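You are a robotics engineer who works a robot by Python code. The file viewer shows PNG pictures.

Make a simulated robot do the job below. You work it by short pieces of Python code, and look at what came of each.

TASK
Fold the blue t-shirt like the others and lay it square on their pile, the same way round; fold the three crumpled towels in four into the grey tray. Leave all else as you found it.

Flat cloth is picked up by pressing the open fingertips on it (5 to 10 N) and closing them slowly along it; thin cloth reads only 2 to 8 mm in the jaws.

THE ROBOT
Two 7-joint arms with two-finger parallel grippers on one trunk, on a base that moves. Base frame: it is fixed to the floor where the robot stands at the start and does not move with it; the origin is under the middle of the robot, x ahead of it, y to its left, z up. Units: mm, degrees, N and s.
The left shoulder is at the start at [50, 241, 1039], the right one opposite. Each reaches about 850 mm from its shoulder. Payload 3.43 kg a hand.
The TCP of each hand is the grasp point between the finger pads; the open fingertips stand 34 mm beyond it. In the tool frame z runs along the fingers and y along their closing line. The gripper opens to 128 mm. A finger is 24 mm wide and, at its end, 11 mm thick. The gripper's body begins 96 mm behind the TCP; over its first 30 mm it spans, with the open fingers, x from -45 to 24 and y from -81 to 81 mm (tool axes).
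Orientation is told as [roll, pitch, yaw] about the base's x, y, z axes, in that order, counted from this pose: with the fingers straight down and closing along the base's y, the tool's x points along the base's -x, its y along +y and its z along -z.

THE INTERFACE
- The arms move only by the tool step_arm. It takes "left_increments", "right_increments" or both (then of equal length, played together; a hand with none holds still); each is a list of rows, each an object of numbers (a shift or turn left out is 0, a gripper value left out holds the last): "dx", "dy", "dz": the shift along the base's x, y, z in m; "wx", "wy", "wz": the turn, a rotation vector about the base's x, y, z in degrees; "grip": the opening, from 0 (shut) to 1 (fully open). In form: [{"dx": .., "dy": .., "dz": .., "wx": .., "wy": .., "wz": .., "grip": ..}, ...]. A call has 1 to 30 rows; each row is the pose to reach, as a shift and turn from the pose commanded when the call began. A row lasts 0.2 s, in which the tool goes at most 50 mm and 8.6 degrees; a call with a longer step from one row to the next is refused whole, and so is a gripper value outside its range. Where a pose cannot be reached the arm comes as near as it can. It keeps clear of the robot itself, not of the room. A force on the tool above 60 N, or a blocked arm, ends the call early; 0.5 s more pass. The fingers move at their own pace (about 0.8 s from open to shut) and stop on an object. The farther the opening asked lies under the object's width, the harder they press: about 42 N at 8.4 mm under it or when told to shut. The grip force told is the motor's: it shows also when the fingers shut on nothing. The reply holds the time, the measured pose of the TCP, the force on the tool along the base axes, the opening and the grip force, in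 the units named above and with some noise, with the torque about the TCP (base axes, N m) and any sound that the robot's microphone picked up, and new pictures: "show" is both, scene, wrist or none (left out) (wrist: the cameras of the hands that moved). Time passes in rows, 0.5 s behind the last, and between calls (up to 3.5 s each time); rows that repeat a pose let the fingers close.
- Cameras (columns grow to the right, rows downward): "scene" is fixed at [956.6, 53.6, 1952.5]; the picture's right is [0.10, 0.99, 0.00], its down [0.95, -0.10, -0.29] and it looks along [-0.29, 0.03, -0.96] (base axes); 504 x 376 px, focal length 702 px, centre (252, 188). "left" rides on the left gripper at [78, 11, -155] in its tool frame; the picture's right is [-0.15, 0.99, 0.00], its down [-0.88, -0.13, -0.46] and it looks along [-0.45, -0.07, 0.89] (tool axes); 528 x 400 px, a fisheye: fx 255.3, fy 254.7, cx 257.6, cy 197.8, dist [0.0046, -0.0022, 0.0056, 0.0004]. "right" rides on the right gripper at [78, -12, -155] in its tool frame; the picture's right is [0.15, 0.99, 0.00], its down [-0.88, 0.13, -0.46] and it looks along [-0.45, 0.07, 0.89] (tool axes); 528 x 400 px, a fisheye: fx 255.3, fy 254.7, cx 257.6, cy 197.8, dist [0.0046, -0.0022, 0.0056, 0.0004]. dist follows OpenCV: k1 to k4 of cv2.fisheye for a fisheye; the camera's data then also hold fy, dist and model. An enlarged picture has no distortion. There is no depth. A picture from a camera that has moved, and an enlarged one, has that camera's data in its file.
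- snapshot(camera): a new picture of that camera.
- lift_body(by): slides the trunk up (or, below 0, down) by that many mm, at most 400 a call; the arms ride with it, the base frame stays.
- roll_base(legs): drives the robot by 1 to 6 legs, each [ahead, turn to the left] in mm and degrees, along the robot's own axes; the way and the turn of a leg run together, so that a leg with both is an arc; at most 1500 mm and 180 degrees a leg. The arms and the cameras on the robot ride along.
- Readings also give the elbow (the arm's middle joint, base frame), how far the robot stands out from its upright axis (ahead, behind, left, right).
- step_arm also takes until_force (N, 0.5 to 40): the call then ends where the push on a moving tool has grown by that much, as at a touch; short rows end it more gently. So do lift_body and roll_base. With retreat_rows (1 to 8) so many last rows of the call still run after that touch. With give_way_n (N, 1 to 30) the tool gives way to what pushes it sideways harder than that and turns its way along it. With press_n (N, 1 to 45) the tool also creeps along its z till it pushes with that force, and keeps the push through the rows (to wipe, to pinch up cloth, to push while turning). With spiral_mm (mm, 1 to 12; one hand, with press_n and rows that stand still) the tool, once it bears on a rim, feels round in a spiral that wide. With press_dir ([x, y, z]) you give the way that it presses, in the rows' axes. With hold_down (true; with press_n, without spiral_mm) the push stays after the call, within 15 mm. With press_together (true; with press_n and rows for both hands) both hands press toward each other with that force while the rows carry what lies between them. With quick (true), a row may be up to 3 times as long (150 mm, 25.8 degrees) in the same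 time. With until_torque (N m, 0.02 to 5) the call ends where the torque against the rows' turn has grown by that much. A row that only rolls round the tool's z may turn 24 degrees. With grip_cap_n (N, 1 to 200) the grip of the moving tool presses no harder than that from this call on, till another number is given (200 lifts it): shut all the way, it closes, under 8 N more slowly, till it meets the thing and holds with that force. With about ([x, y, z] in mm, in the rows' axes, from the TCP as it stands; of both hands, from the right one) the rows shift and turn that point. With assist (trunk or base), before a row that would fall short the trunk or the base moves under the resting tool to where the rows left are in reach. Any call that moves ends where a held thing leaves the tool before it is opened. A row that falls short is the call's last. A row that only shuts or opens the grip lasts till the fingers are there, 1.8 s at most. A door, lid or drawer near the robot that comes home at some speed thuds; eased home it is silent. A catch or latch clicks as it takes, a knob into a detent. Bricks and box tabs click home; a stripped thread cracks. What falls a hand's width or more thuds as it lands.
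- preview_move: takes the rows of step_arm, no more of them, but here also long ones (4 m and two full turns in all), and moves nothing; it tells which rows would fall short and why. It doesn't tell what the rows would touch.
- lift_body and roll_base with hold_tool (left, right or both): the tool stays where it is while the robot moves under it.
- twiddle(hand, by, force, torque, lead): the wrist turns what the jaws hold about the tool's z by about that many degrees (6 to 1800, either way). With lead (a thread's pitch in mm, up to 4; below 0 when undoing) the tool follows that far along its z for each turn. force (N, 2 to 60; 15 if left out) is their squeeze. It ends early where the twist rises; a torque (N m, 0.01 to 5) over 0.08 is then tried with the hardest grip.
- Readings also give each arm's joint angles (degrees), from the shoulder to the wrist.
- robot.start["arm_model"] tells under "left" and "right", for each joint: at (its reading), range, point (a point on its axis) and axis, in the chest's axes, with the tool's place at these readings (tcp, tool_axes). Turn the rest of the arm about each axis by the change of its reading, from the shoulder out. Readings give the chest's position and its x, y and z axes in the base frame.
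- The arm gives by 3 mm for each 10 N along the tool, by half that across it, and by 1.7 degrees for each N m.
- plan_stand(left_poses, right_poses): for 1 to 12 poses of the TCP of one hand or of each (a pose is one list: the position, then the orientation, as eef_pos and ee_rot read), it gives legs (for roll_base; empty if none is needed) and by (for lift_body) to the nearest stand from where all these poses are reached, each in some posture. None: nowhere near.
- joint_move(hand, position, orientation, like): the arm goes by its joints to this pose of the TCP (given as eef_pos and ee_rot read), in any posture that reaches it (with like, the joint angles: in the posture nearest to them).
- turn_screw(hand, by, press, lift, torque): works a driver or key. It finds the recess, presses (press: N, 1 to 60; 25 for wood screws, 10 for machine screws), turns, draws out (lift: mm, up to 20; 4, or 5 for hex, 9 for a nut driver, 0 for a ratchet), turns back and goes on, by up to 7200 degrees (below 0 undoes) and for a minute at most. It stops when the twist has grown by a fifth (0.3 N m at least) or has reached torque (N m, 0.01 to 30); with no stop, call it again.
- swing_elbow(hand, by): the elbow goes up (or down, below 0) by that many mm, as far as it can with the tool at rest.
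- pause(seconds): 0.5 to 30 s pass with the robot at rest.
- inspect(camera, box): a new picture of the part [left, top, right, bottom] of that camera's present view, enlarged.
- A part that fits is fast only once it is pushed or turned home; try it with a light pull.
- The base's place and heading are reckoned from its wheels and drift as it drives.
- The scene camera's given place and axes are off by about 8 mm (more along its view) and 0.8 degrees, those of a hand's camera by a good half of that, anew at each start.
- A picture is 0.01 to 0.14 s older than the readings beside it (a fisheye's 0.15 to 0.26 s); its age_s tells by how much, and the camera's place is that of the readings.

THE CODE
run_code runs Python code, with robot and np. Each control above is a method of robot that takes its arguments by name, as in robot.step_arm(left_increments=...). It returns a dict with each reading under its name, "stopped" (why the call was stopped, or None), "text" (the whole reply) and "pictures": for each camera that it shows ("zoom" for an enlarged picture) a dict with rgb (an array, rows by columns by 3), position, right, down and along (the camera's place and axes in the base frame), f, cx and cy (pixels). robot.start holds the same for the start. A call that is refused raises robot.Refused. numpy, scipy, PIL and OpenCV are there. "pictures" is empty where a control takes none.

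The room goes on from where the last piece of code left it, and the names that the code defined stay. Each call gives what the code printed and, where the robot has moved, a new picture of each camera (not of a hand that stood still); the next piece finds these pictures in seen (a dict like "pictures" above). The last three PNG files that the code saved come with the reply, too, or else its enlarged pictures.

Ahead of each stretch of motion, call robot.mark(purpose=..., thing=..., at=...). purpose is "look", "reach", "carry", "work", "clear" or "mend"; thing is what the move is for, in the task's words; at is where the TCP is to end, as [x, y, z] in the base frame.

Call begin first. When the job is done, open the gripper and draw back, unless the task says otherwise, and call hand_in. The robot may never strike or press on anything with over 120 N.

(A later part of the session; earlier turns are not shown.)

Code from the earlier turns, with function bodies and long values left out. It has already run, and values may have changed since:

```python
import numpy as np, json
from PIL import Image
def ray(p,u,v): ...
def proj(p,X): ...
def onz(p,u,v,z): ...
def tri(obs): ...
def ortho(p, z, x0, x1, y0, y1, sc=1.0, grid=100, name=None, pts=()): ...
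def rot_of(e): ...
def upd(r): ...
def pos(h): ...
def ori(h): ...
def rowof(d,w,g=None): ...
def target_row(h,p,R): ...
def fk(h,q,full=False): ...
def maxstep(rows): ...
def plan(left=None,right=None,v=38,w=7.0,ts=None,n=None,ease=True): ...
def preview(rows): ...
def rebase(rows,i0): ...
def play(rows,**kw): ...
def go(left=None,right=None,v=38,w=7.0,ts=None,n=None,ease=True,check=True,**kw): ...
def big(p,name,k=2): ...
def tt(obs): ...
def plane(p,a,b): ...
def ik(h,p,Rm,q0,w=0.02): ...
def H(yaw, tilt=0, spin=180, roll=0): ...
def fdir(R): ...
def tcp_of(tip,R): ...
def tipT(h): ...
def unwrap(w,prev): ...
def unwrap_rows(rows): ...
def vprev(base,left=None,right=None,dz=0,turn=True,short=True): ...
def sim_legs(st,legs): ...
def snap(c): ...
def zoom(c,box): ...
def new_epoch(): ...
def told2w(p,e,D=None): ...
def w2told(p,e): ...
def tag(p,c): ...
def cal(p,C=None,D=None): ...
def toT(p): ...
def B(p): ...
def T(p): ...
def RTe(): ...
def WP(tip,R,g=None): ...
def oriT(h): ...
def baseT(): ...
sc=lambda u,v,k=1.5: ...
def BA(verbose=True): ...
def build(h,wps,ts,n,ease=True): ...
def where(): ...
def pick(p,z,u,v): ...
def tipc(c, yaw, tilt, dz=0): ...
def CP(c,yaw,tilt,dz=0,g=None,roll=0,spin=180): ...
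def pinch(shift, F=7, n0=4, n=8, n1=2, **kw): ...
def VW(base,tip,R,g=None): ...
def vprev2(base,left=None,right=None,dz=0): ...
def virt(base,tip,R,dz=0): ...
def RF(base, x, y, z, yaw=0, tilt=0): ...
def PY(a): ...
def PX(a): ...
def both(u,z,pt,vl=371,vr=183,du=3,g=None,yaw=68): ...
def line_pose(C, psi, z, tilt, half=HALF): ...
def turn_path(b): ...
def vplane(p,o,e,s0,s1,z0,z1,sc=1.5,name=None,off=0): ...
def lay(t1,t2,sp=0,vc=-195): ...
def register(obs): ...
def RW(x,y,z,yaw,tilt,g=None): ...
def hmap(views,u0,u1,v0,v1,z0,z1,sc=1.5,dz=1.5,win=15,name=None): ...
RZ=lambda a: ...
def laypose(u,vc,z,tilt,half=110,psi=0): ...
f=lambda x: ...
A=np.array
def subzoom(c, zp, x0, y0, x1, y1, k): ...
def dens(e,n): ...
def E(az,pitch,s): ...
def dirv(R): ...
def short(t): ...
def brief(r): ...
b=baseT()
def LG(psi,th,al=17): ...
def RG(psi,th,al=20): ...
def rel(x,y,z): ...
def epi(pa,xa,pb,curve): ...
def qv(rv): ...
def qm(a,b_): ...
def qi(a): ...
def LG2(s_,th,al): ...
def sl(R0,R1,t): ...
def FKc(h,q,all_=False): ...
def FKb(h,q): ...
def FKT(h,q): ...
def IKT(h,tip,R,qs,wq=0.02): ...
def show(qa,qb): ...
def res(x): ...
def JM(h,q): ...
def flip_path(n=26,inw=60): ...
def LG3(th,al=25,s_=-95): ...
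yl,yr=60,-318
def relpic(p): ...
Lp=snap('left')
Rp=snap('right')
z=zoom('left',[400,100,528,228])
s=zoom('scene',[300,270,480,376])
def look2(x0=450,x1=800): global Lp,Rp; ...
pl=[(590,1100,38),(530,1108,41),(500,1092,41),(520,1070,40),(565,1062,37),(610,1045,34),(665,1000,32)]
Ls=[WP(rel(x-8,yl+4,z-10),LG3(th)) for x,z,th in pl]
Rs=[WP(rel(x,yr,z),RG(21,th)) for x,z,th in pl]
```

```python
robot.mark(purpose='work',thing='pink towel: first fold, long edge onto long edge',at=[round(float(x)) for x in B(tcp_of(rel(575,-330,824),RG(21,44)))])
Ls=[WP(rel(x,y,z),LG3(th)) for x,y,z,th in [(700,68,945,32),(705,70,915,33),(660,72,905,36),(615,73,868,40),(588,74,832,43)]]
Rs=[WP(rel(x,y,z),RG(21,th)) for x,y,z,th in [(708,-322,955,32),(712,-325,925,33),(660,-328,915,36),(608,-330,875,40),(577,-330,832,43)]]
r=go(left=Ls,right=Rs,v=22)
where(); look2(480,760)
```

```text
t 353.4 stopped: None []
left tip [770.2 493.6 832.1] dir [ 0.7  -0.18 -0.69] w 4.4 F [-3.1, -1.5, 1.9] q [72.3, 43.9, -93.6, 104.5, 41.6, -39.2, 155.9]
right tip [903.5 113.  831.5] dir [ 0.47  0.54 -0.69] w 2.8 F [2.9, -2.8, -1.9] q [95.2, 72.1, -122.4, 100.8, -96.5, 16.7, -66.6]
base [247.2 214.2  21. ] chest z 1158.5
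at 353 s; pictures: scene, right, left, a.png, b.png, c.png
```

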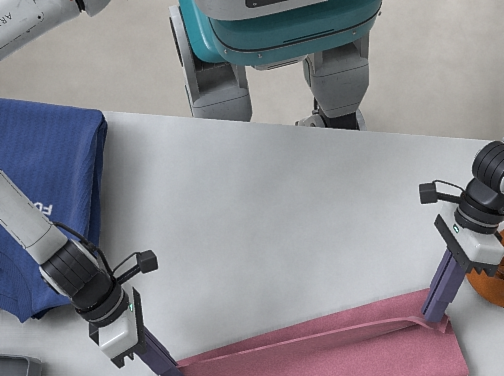

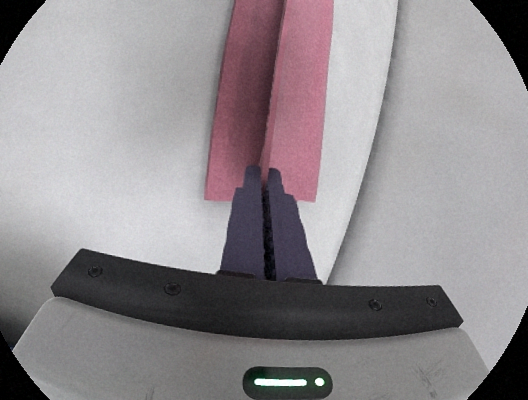

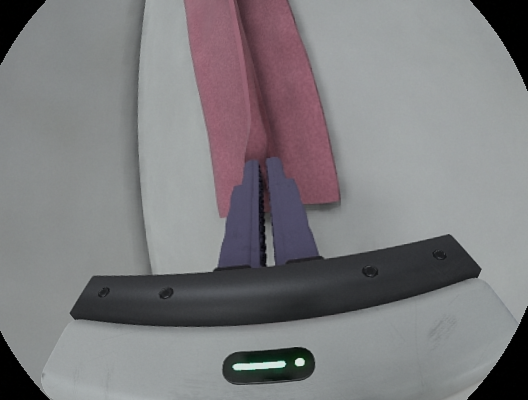

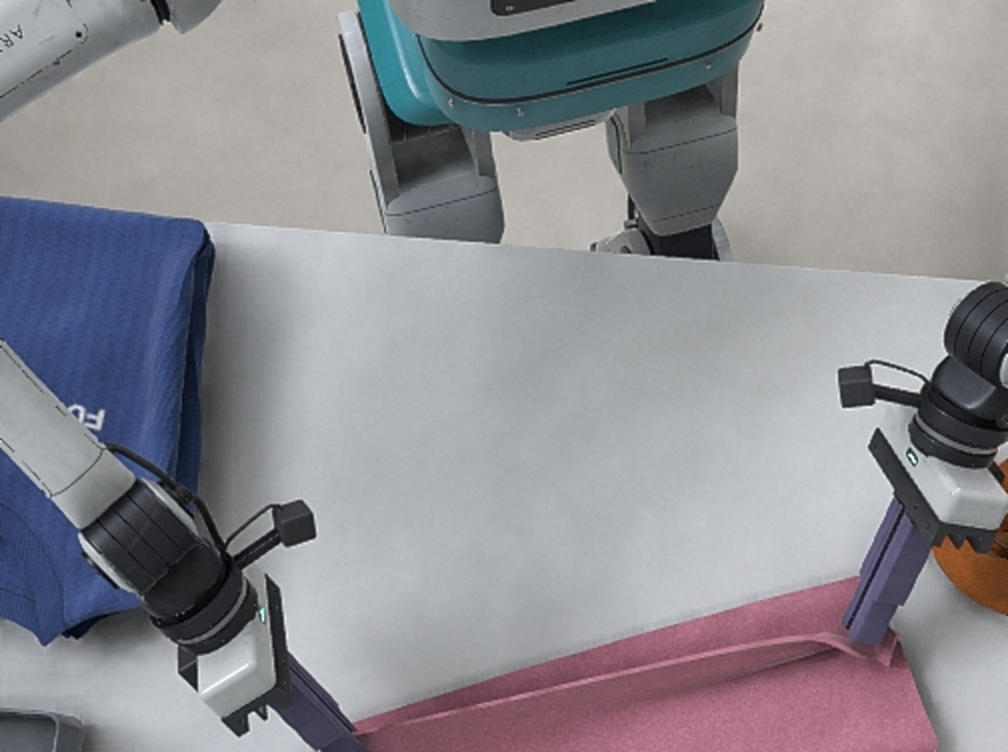

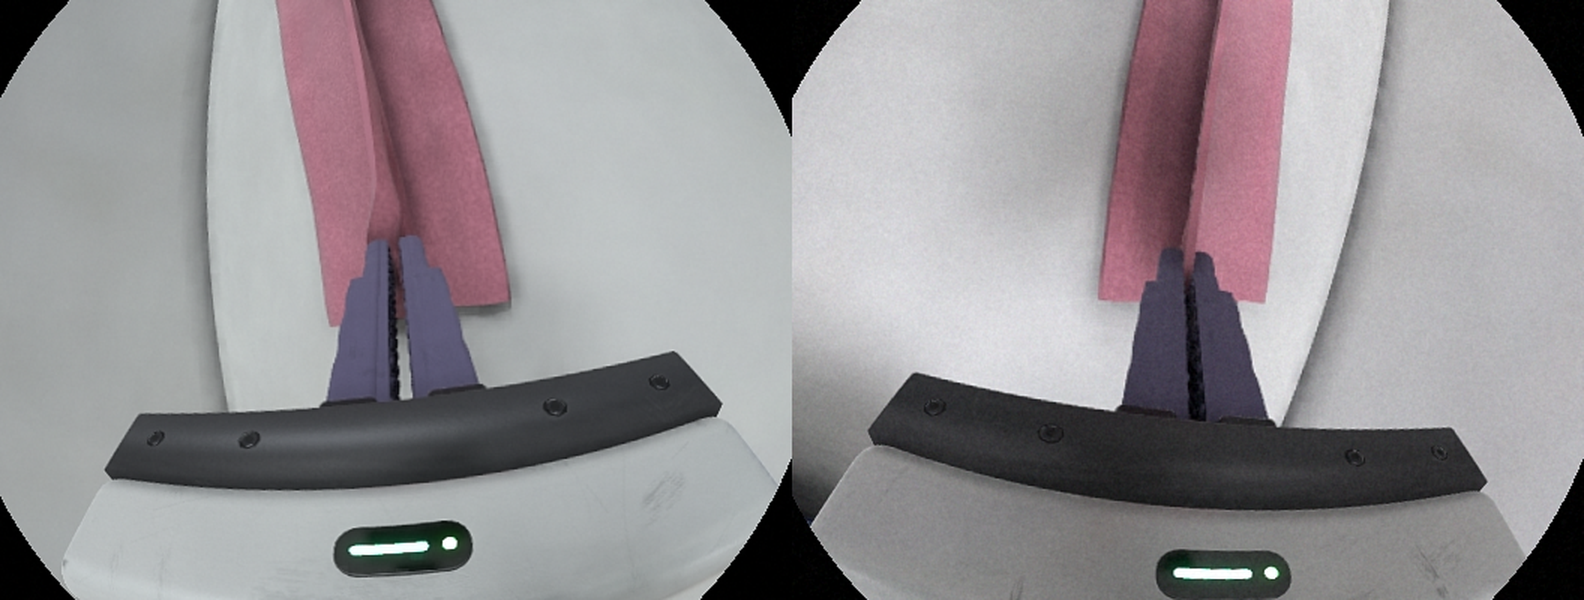

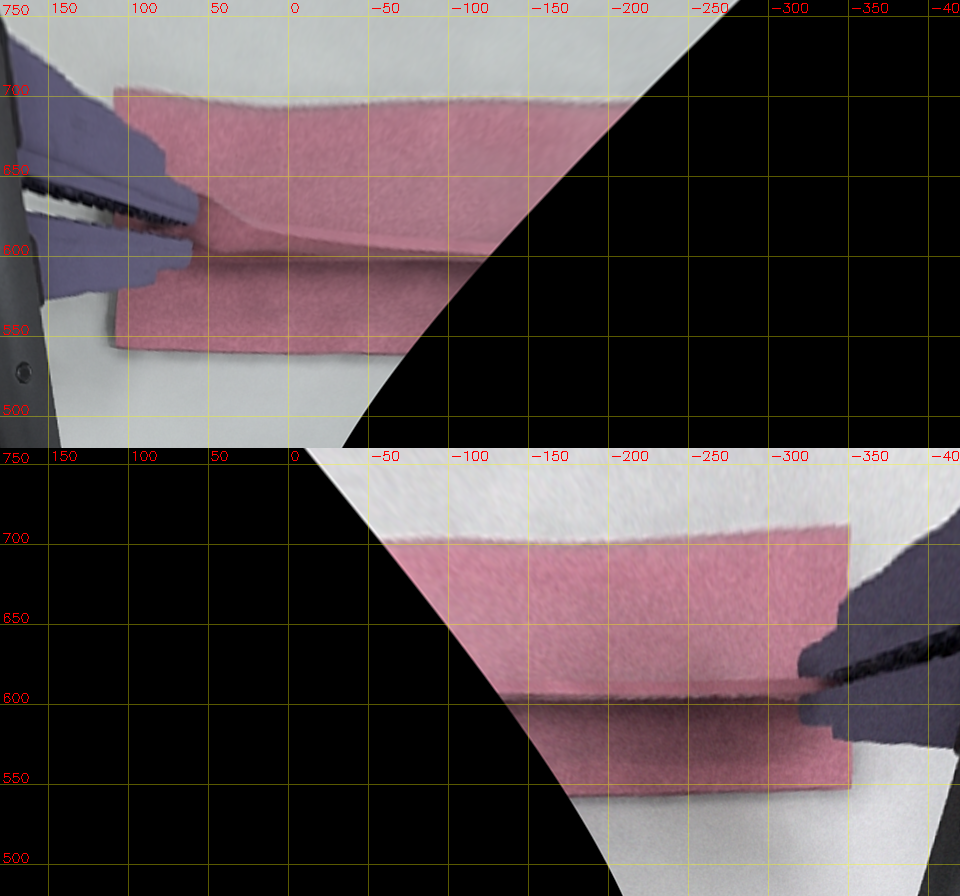

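```python
robot.mark(purpose='clear',thing='pink towel',at=[round(float(x)) for x in B(tcp_of(rel(530,-350,900),RG(21,38)))])
RLl=LG3(42); RRl=RG(21,43); tl=rel(587,75,823); tr=rel(577,-332,823)
r=go(left=[WP(tl,RLl,0),WP(tl,RLl,20)],right=[WP(tr,RRl,0),WP(tr,RRl,20)],n=5,ts=np.array([0.4,1.0]))
r=go(left=[WP(tl-42*dirv(RLl),RLl,28),WP(rel(545,105,915),LG3(30,25,-100),36)],right=[WP(tr-42*dirv(RRl),RRl,28),WP(rel(545,-345,915),RG(21,32),40)],v=20)
where(); look2(480,760)
```

```text
t 355.5 stopped: None []
t 357.8 stopped: None []
left tip [717.7 507.  915.7] dir [ 0.51 -0.25 -0.82] w 36.4 F [-1.1, -0.2, 1.2] q [88.2, 50.0, -91.4, 108.9, 79.3, -54.0, 135.5]
right tip [879.7  87.4 914.9] dir [ 0.34  0.5  -0.79] w 38.8 F [2.2, -3.4, -2.6] q [105.9, 78.2, -113.3, 103.6, -80.0, 45.1, -74.9]
base [247.2 214.2  21. ] chest z 1157.4
at 358 s; pictures: scene, right, left, a.png, b.png, c.png
```

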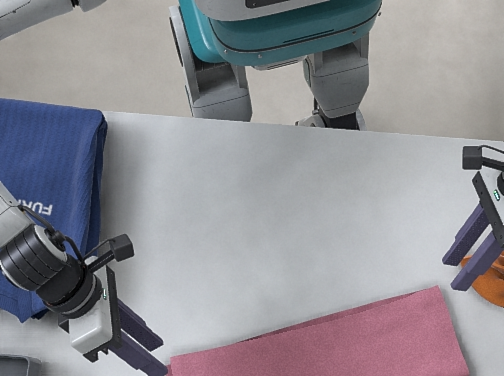

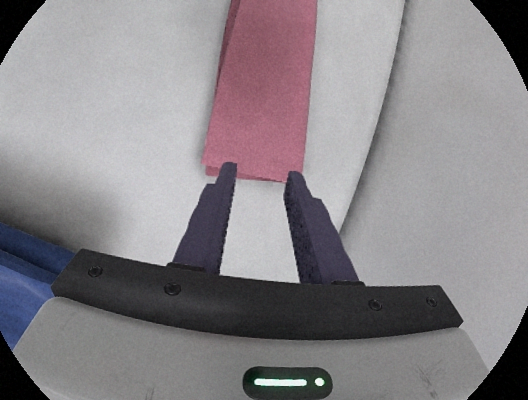

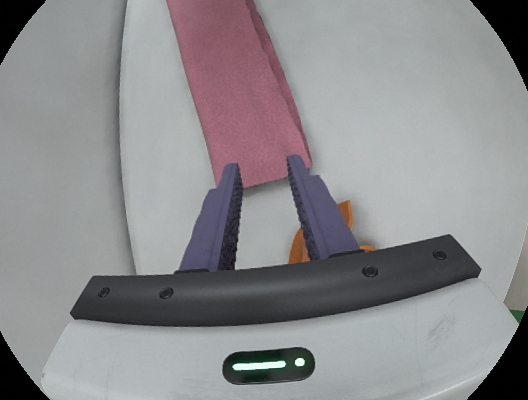

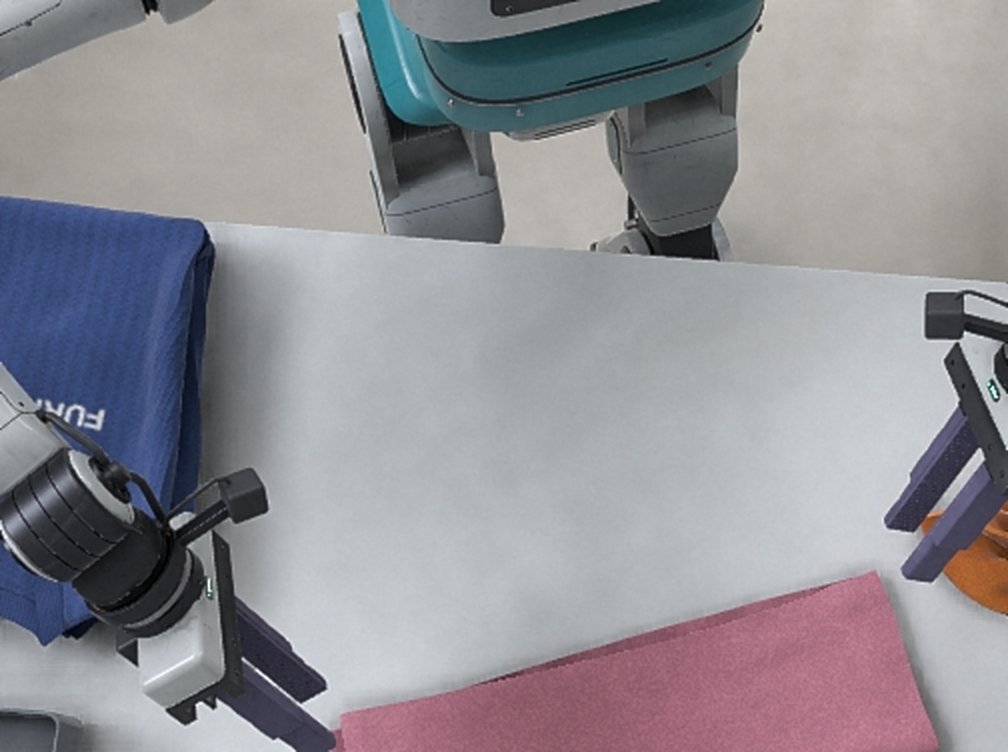

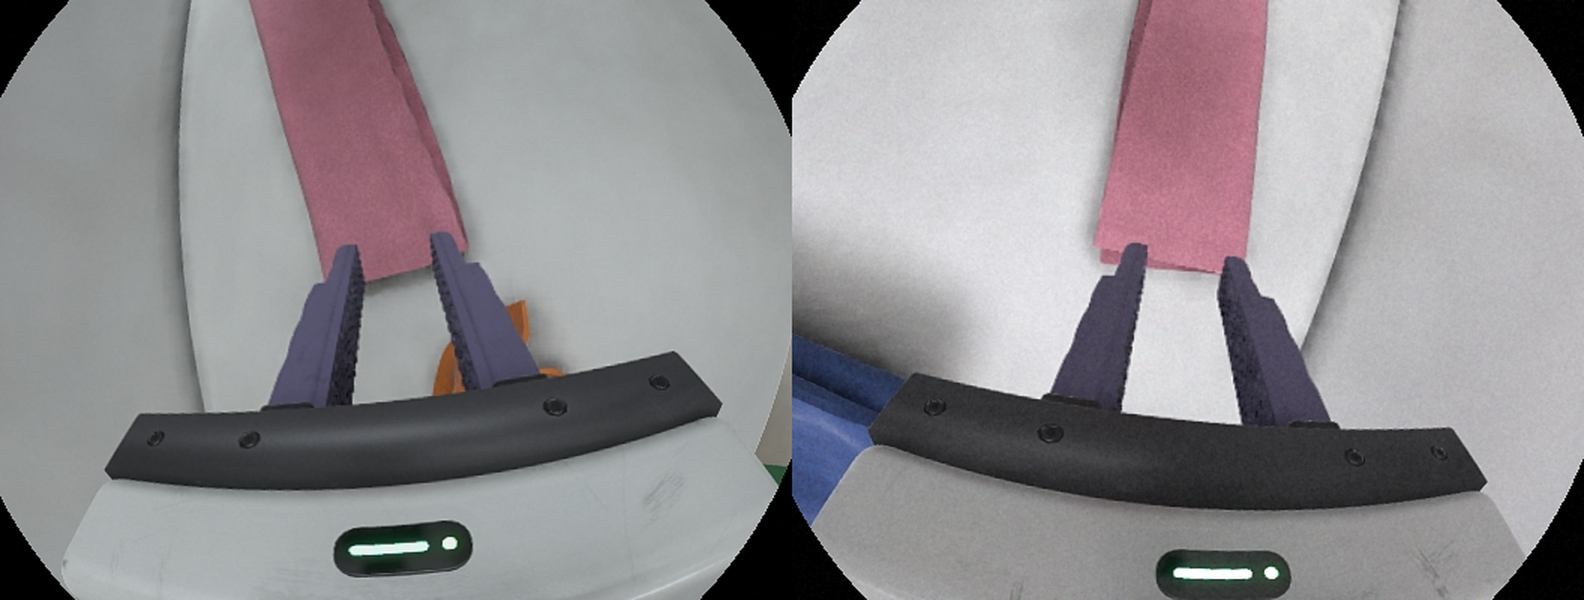

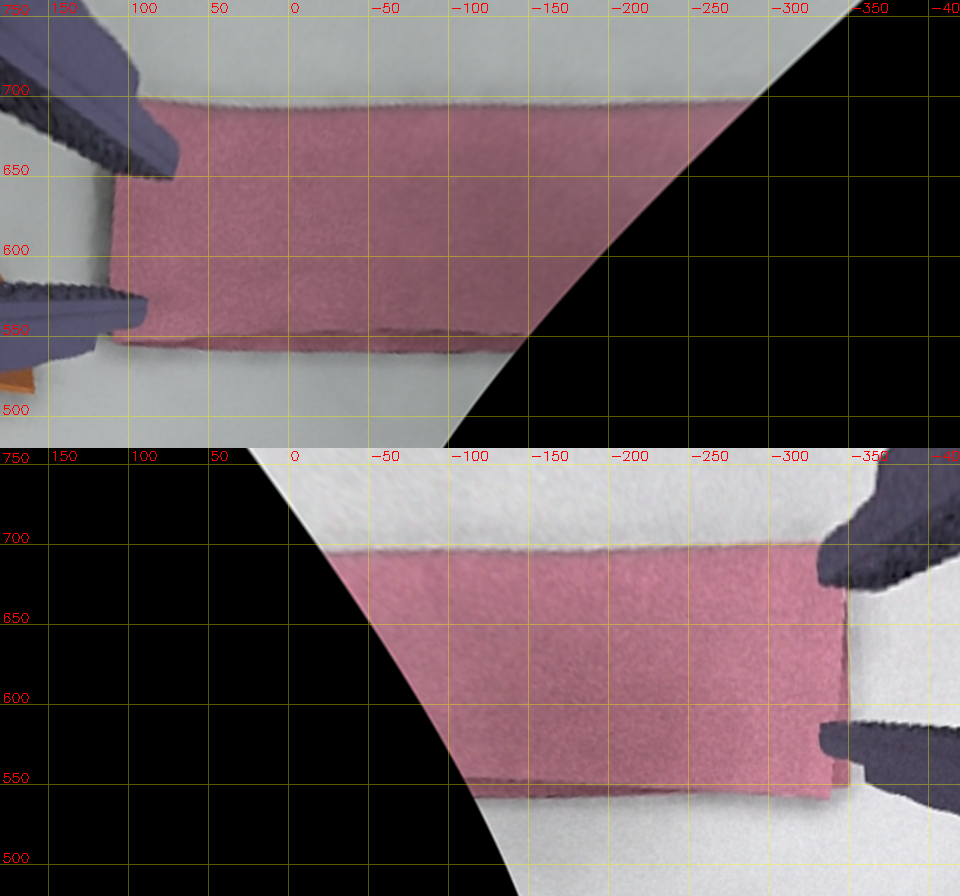

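```python
cP=rel(609,-101,0)[:2]
Rs=[(rel(575,-230,905),H(55,28)),(tipc(cP,21,28,60),H(21,28)),(tipc(np.r_[cP,805],21,28),H(21,28)),(A([880,320,1000.]),H(18,28)),(A([960,150,1110.]),H(8,28)),(A([1025,-40,1100.]),H(0,28)),(A([1025,-150,1060.]),H(0,28)),(A([1025,-260,960.]),H(0,34)),(A([1025,-345,865.]),H(0,42))]
t2=A([597,655,815.])
for az,pit,s_ in [(20,28,-90),(5,28,-90),(20,28,90),(5,28,90),(5,35,90)]:
    R=E(az,pit,s_)
    Ls=[(A([640,580,940.]),sl(LG3(30,25,-100),R,0.5))]+[(t2-100*dirv(R),R)]*7+[(t2,R)]
    print(az,pit,s_,short(vprev2(b,left=Ls,right=Rs)))
```

```text
20 28 -90 OK
5 28 -90 OK
20 28 90 OK
5 28 90 left hand would fall short: row 1, 2, 3, 4, 5, 6, 7, 8, 9 (row 1: joint 6, 7 at its end; short by 11.0 mm and 9.0 degrees; another posture of the arm reaches the last pose)
5 35 90 left hand would fall short: row 2, 3, 4, 5, 6, 7, 8, 9 (row 2: joint 6, 7 at its end; short by 123.0 mm and 89.0 degrees; another posture of the arm reaches the last pose)
at 358 s; pictures: scene
```

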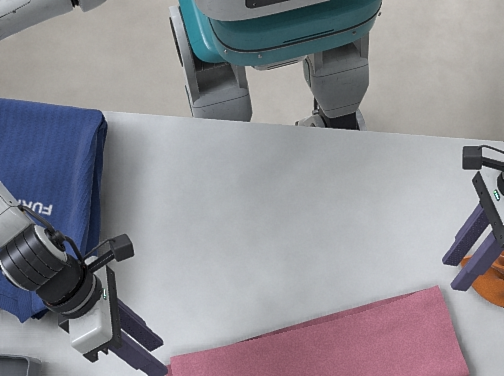

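```python
robot.mark(purpose='reach',thing='pink towel, middle of the folded strip',at=[round(float(x)) for x in B(tcp_of(tipc(np.r_[cP,805],21,28),H(21,28)))])
RC2=E(10,28,-90); pre2=t2-105*dirv(RC2)
Ls=[WP(A([665,560,935.]),sl(LG3(30,25,-100),RC2,0.4),34),WP(A([590,620,925.]),sl(LG3(30,25,-100),RC2,0.85),32),WP(pre2,RC2,30)]
Rs=[WP(rel(570,-240,905),sl(RG(21,32),H(21,28),0.5),48),WP(tipc(cP,21,28,50),H(21,28),56),WP(tipc(np.r_[cP,805],21,28,4),H(21,28),56)]
r=go(left=Ls,right=Rs,v=30)
r=pinch({'right':(0,0)},F=8)
where()
big(snap('right'),'a.png',2); OL1=snap('left'); big(OL1,'b.png',2)
```

```text
t 362.4 stopped: None []
t 365.7 stopped: None []
left tip [548.2 645.8 907.5] dir [ 0.47  0.07 -0.88] w 30.4 F [0.3, -0.3, 0.1] q [90.1, 83.0, -92.8, 134.7, 68.9, -67.0, 135.2]
right tip [860.6 343.8 811.6] dir [ 0.44  0.18 -0.88] w 10.0 F [1.9, -0.2, 10.0] q [88.6, 22.6, -108.0, 85.7, -118.8, 60.7, 74.5]
base [247.2 214.2  21. ] chest z 1157.3
at 366 s; pictures: scene, right, left, a.png, b.png
```

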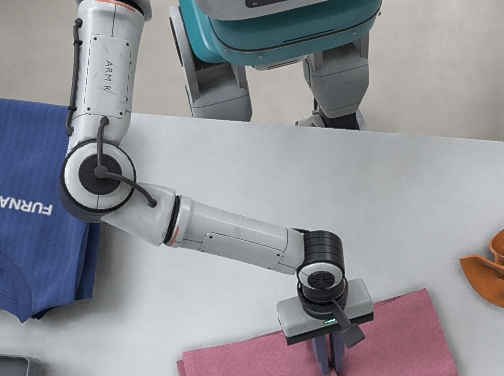

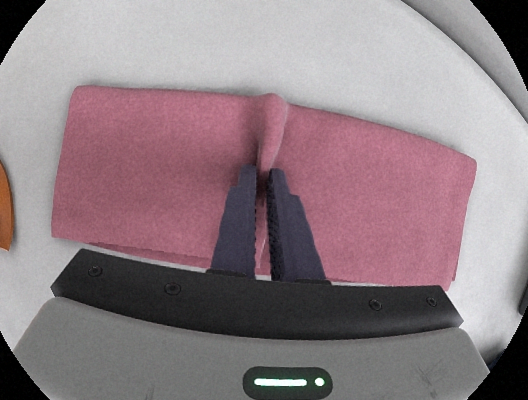

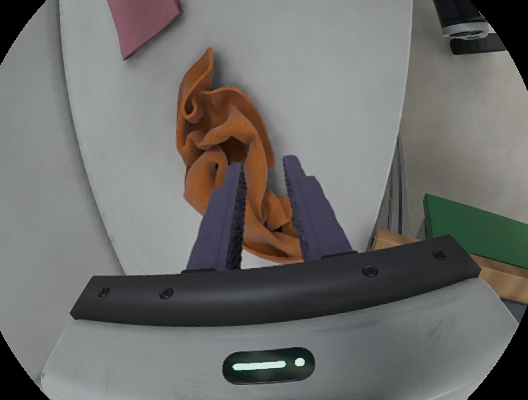

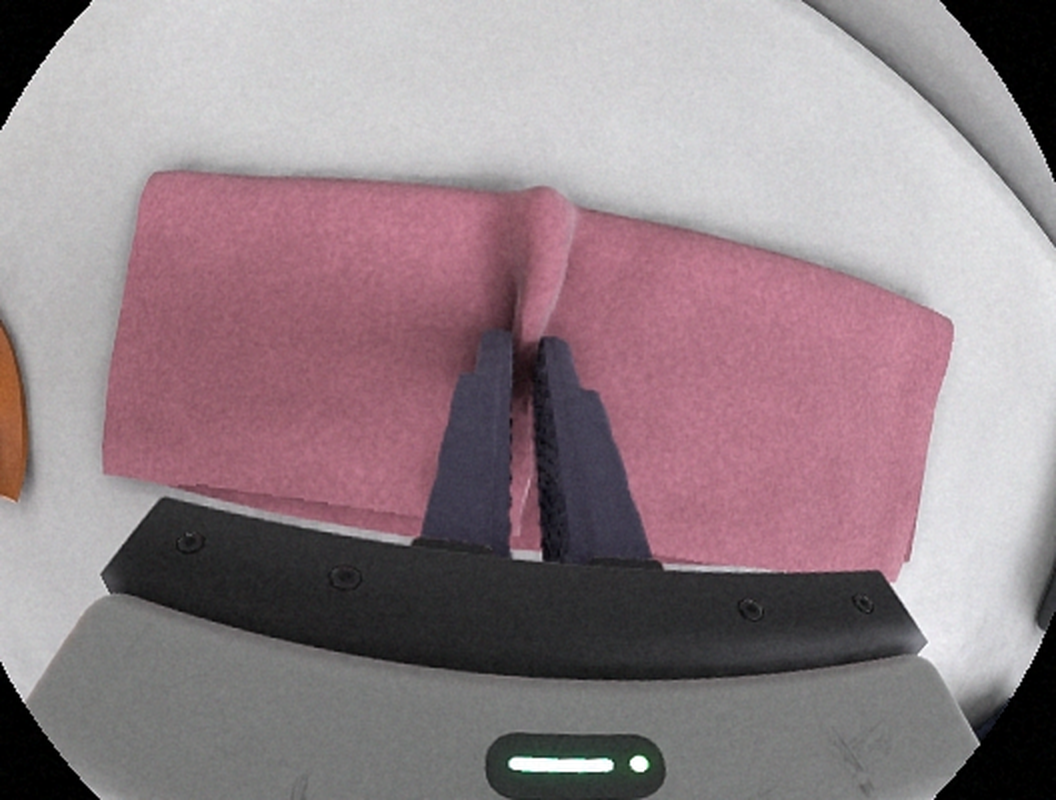

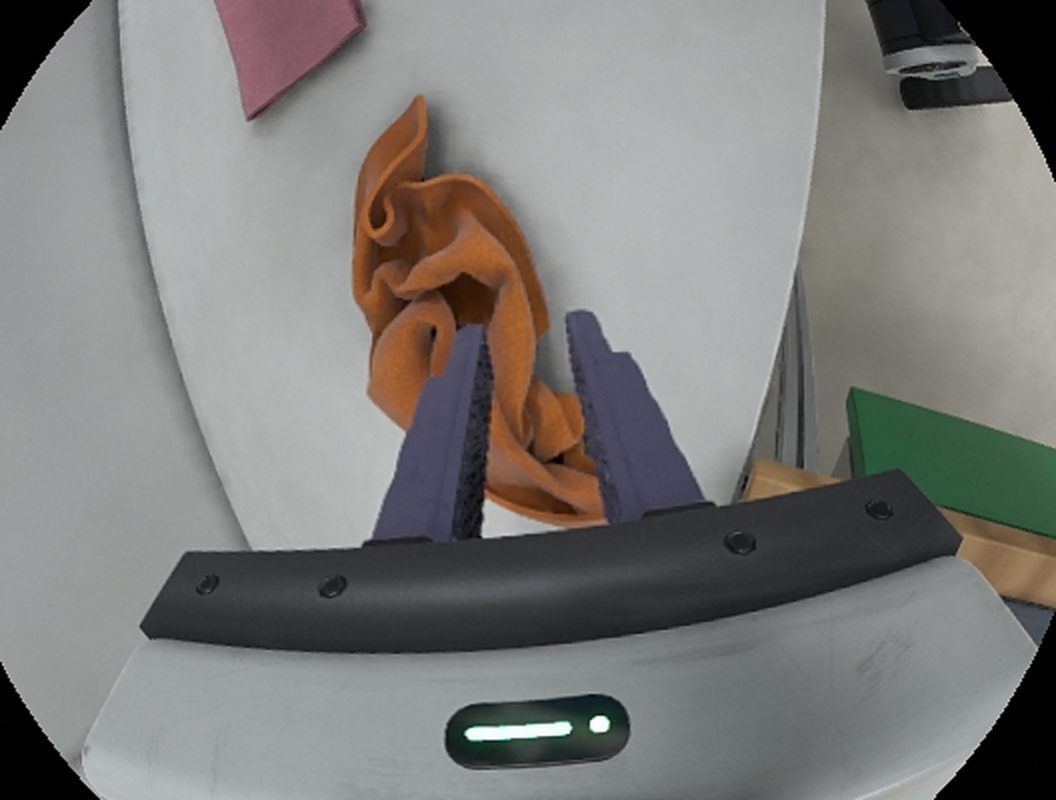

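```python
robot.mark(purpose='carry',thing='pink towel, folded in four, into the grey tray',at=[round(float(x)) for x in B(tcp_of(A([1026,-315,855.]),H(0,40)))])
Rs=[WP(A([862,340,880.]),H(21,28)),WP(A([875,325,1000.]),H(20,28)),WP(A([915,255,1078.]),H(15,28)),WP(A([990,100,1085.]),H(5,28)),WP(A([1026,-30,1078.]),H(0,28))]
r=go(right=Rs,v=32)
Rs=[WP(A([1026,-115,1062.]),H(0,28)),WP(A([1026,-165,1022.]),H(0,28)),WP(A([1026,-208,978.]),H(0,30)),WP(A([1026,-255,932.]),H(0,33))]
r=go(right=Rs,v=22)
where()
p=snap('right'); big(p,'a.png',2)
ortho(toT(p),835,880,1190,-440,-60,2.2,50,'b.png'); print(toT(p)['position'])
```

```text
t 370.4 stopped: None []
t 374.2 stopped: None []
left tip [548.7 646.7 907.2] dir [ 0.47  0.07 -0.88] w 30.4 F [0.6, 0.2, 0.0] q [90.1, 83.2, -92.8, 134.6, 69.1, -67.0, 134.9]
right tip [1025.8 -254.1  932.3] dir [ 0.55 -0.   -0.84] w 7.2 F [2.3, -1.5, -1.7] q [95.1, 75.6, -97.2, 55.3, -88.3, 55.7, 1.0]
base [247.2 214.2  21. ] chest z 1156.8
[ 986.16231371 -240.70106234 1126.70583303]
at 374 s; pictures: scene, right, a.png, b.png
```

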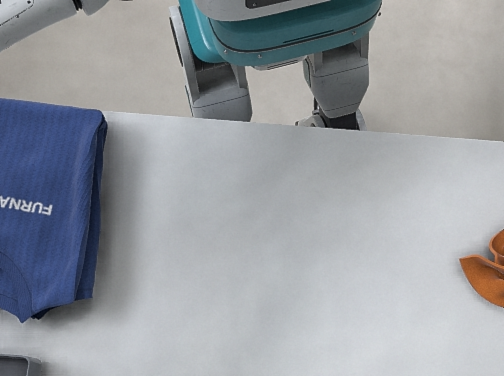

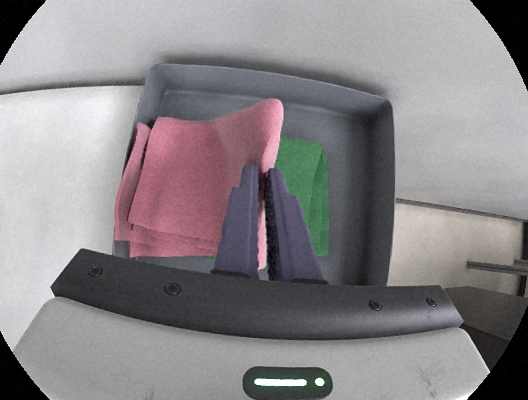

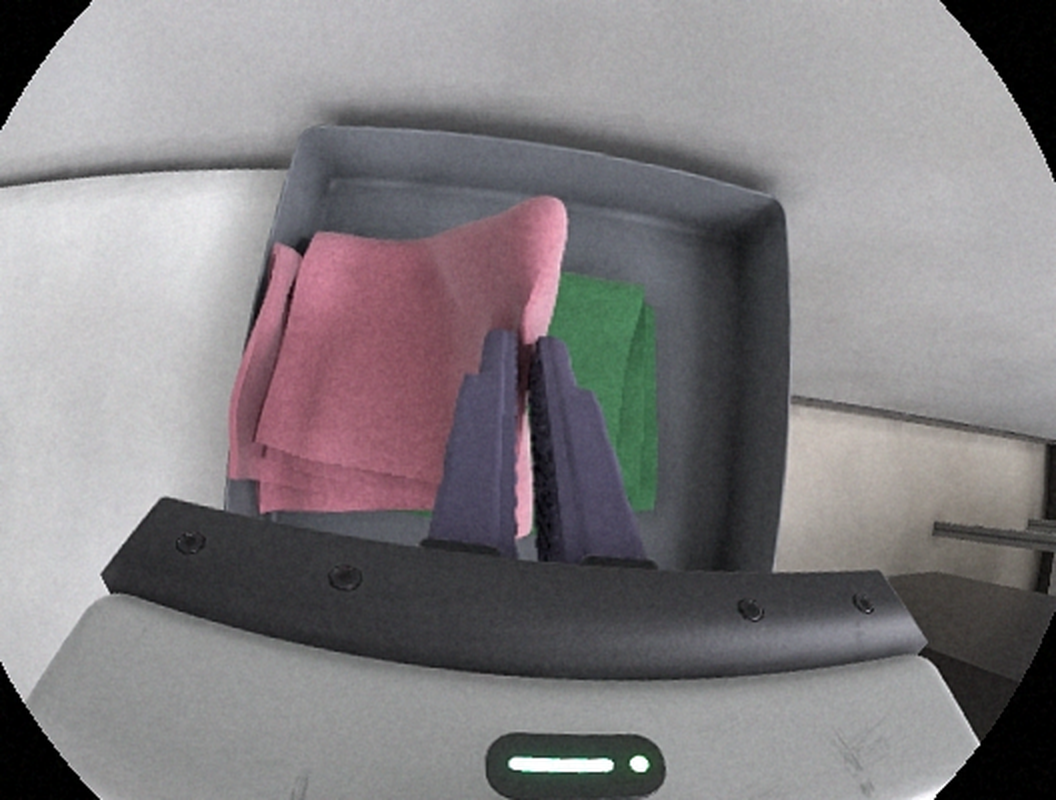

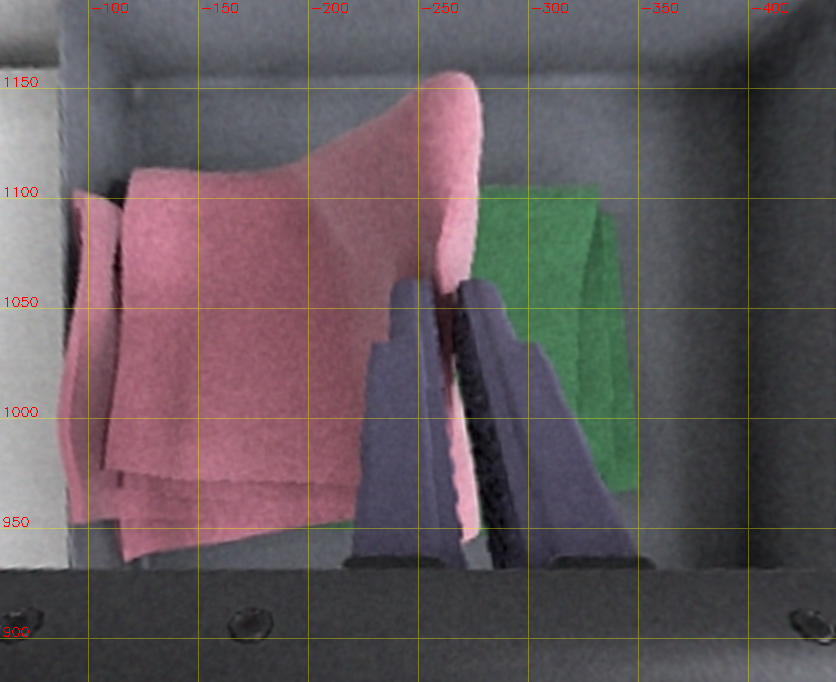

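```python
Rs=[WP(A([1024,-295,912.]),H(0,37)),WP(A([1023,-328,880.]),H(0,40))]
r=go(right=Rs,v=18)
where()
p=snap('right'); big(p,'a.png',2)
ortho(toT(p),838,880,1190,-440,-60,2.2,50,'b.png'); print(toT(p)['position'])
```

```text
t 375.9 stopped: None []
left tip [548.6 646.8 907.2] dir [ 0.47  0.07 -0.88] w 30.4 F [0.8, 0.2, 0.1] q [90.1, 83.2, -92.8, 134.6, 69.1, -67.0, 134.9]
right tip [1023.  -328.7  880.2] dir [ 0.64 -0.   -0.77] w 7.2 F [2.0, -2.1, -2.0] q [81.1, 78.1, -95.2, 45.3, -69.1, 40.4, -19.4]
base [247.2 214.2  21. ] chest z 1156.8
[ 960.81004357 -315.13220331 1068.75603257]
at 376 s; pictures: scene, right, a.png, b.png
```

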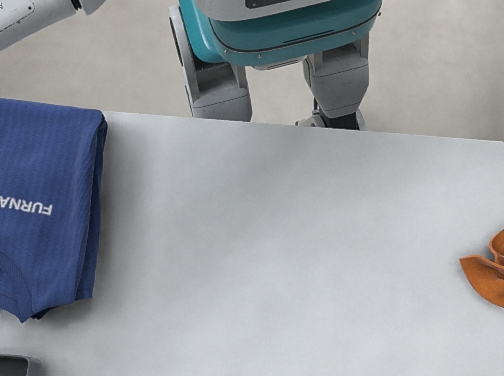

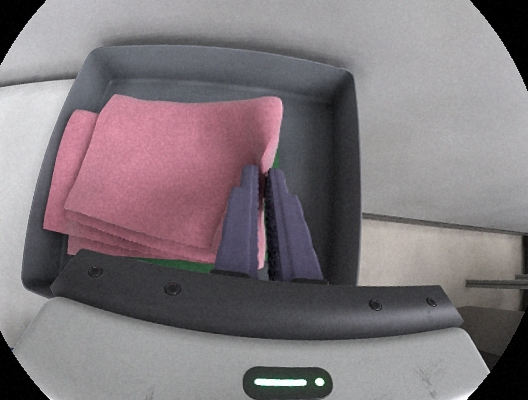

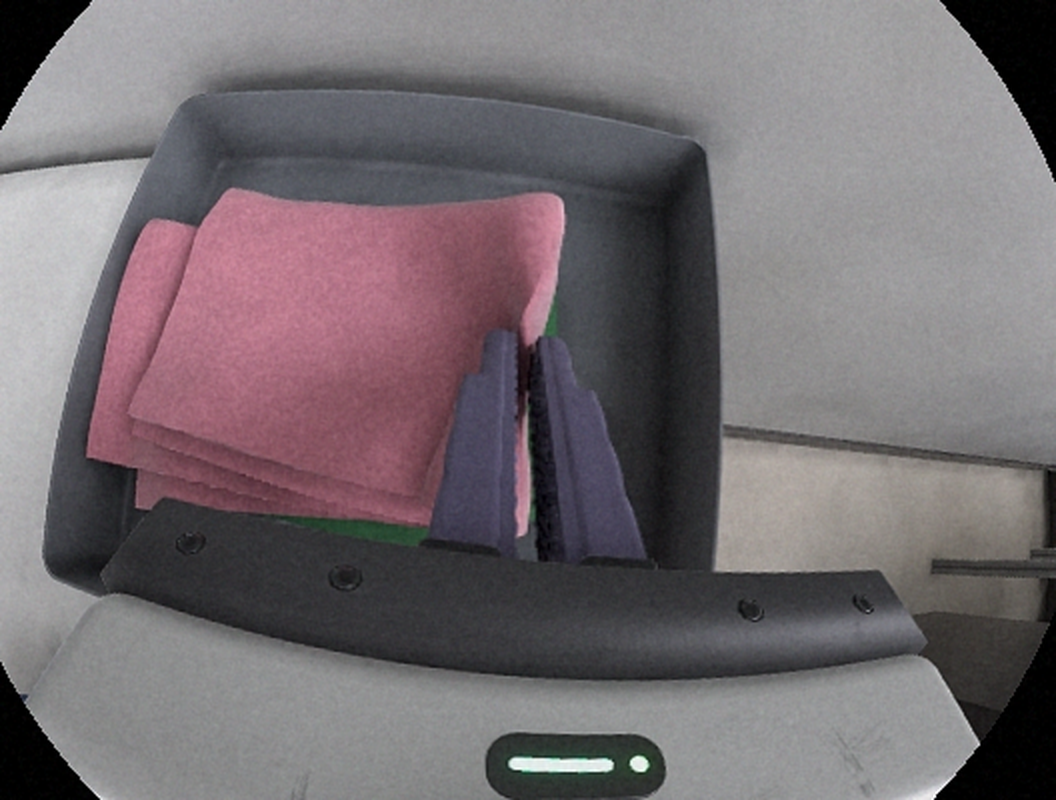

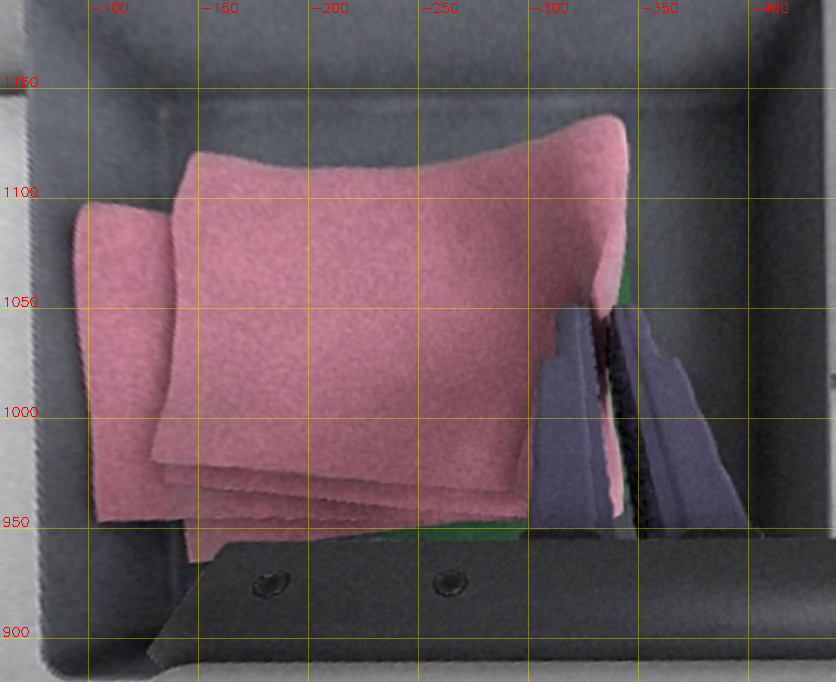

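```python
robot.mark(purpose='mend',thing='pink towel: even the last fold',at=[round(float(x)) for x in B(tcp_of(A([1020,-330,860.]),H(0,40)))])
Rs=[WP(A([1026,-285,930.]),H(0,35)),WP(A([1030,-235,992.]),H(0,30)),WP(A([1034,-200,1036.]),H(0,28))]
r=go(right=Rs,v=24)
where()
p=snap('right'); big(p,'a.png',2)
ortho(toT(p),838,880,1190,-440,-60,2.2,50,'b.png'); print(toT(p)['position'])
```

```text
t 378.6 stopped: None []
left tip [548.7 646.8 907.3] dir [ 0.46  0.08 -0.88] w 30.4 F [0.3, 0.6, 0.2] q [86.9, 83.2, -89.7, 134.6, 68.8, -67.2, 134.8]
right tip [1033.8 -199.2 1036.3] dir [ 0.47 -0.   -0.88] w 7.2 F [-1.4, -1.1, -3.9] q [108.8, 64.3, -96.1, 47.3, -93.2, 75.6, 3.3]
base [247.2 214.2  21. ] chest z 1157.9
[1011.83570711 -185.76453104 1233.6847691 ]
at 379 s; pictures: scene, right, a.png, b.png
```

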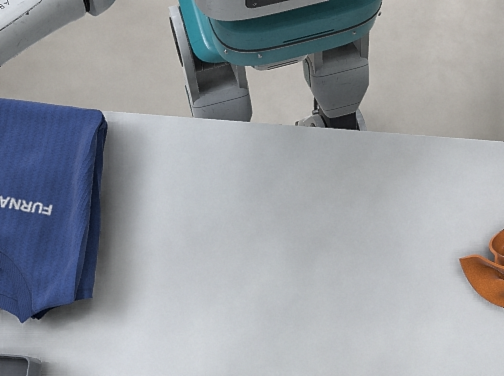

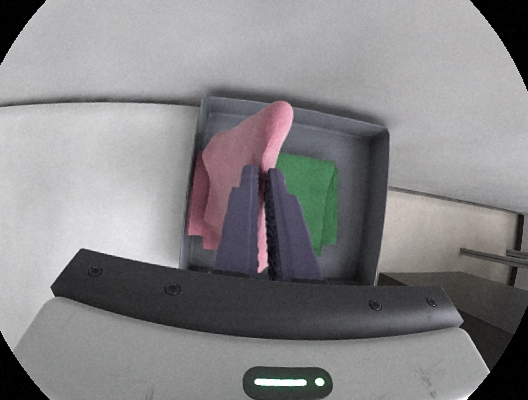

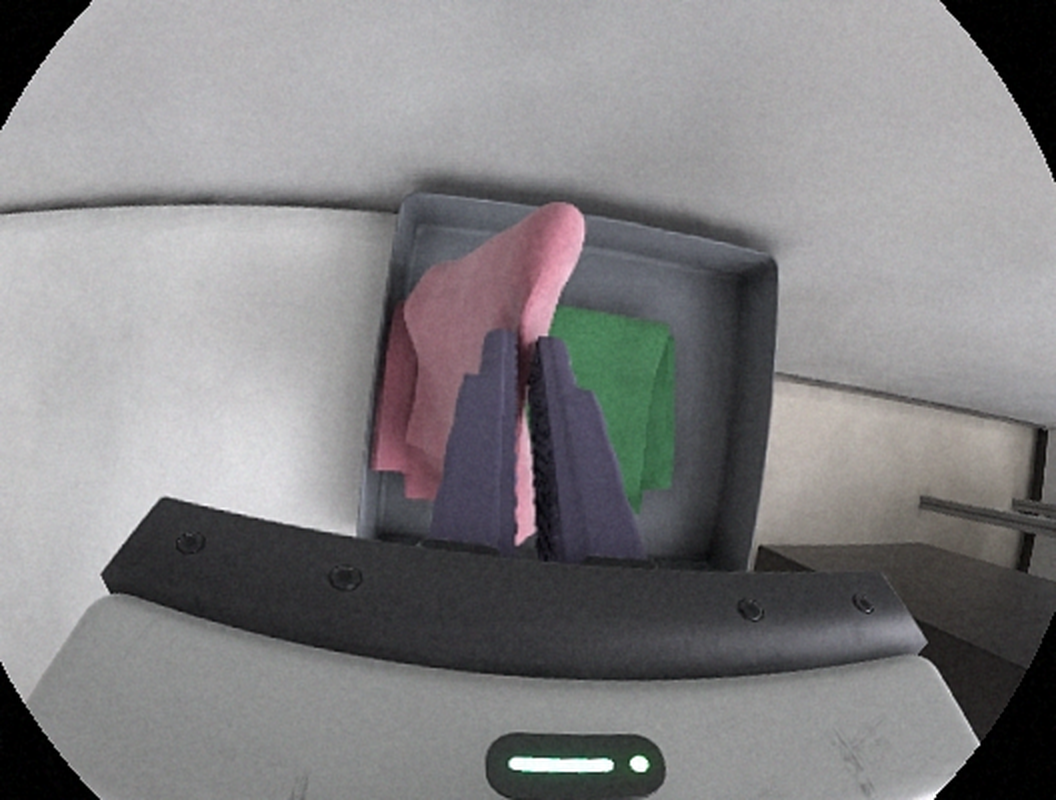

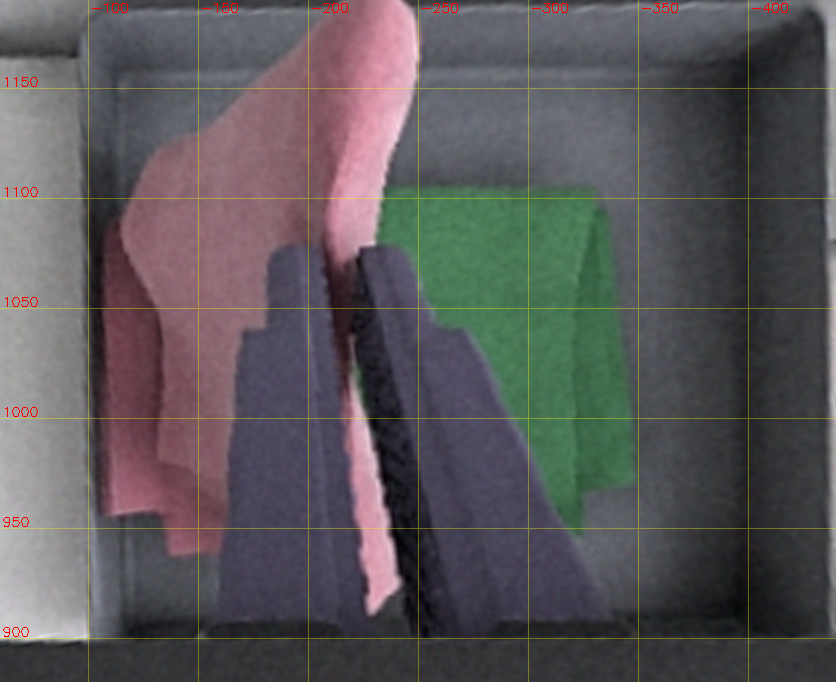

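```python
Rs=[WP(A([1036,-226,1040.]),H(0,28)),WP(A([1026,-208,1020.]),H(0,28)),WP(A([1018,-222,984.]),H(0,30)),WP(A([1018,-270,932.]),H(0,34)),WP(A([1020,-315,882.]),H(0,39))]
r=go(right=Rs,v=18)
where()
p=snap('right'); big(p,'a.png',2)
ortho(toT(p),845,880,1190,-440,-60,2.2,50,'b.png'); print(toT(p)['position']); PA=p
```

```text
t 382.5 stopped: None []
left tip [548.5 646.8 907.3] dir [ 0.47  0.07 -0.88] w 30.4 F [0.4, 0.6, 0.3] q [86.9, 83.2, -89.7, 134.6, 68.8, -67.2, 134.8]
right tip [1019.7 -315.2  882.3] dir [ 0.63  0.   -0.78] w 7.2 F [2.6, -1.4, -3.0] q [82.9, 78.9, -96.2, 49.1, -72.8, 41.2, -14.5]
base [247.2 214.2  21. ] chest z 1157.9
[ 961.19725175 -303.11833418 1071.88298237]
at 383 s; pictures: scene, right, a.png, b.png
```

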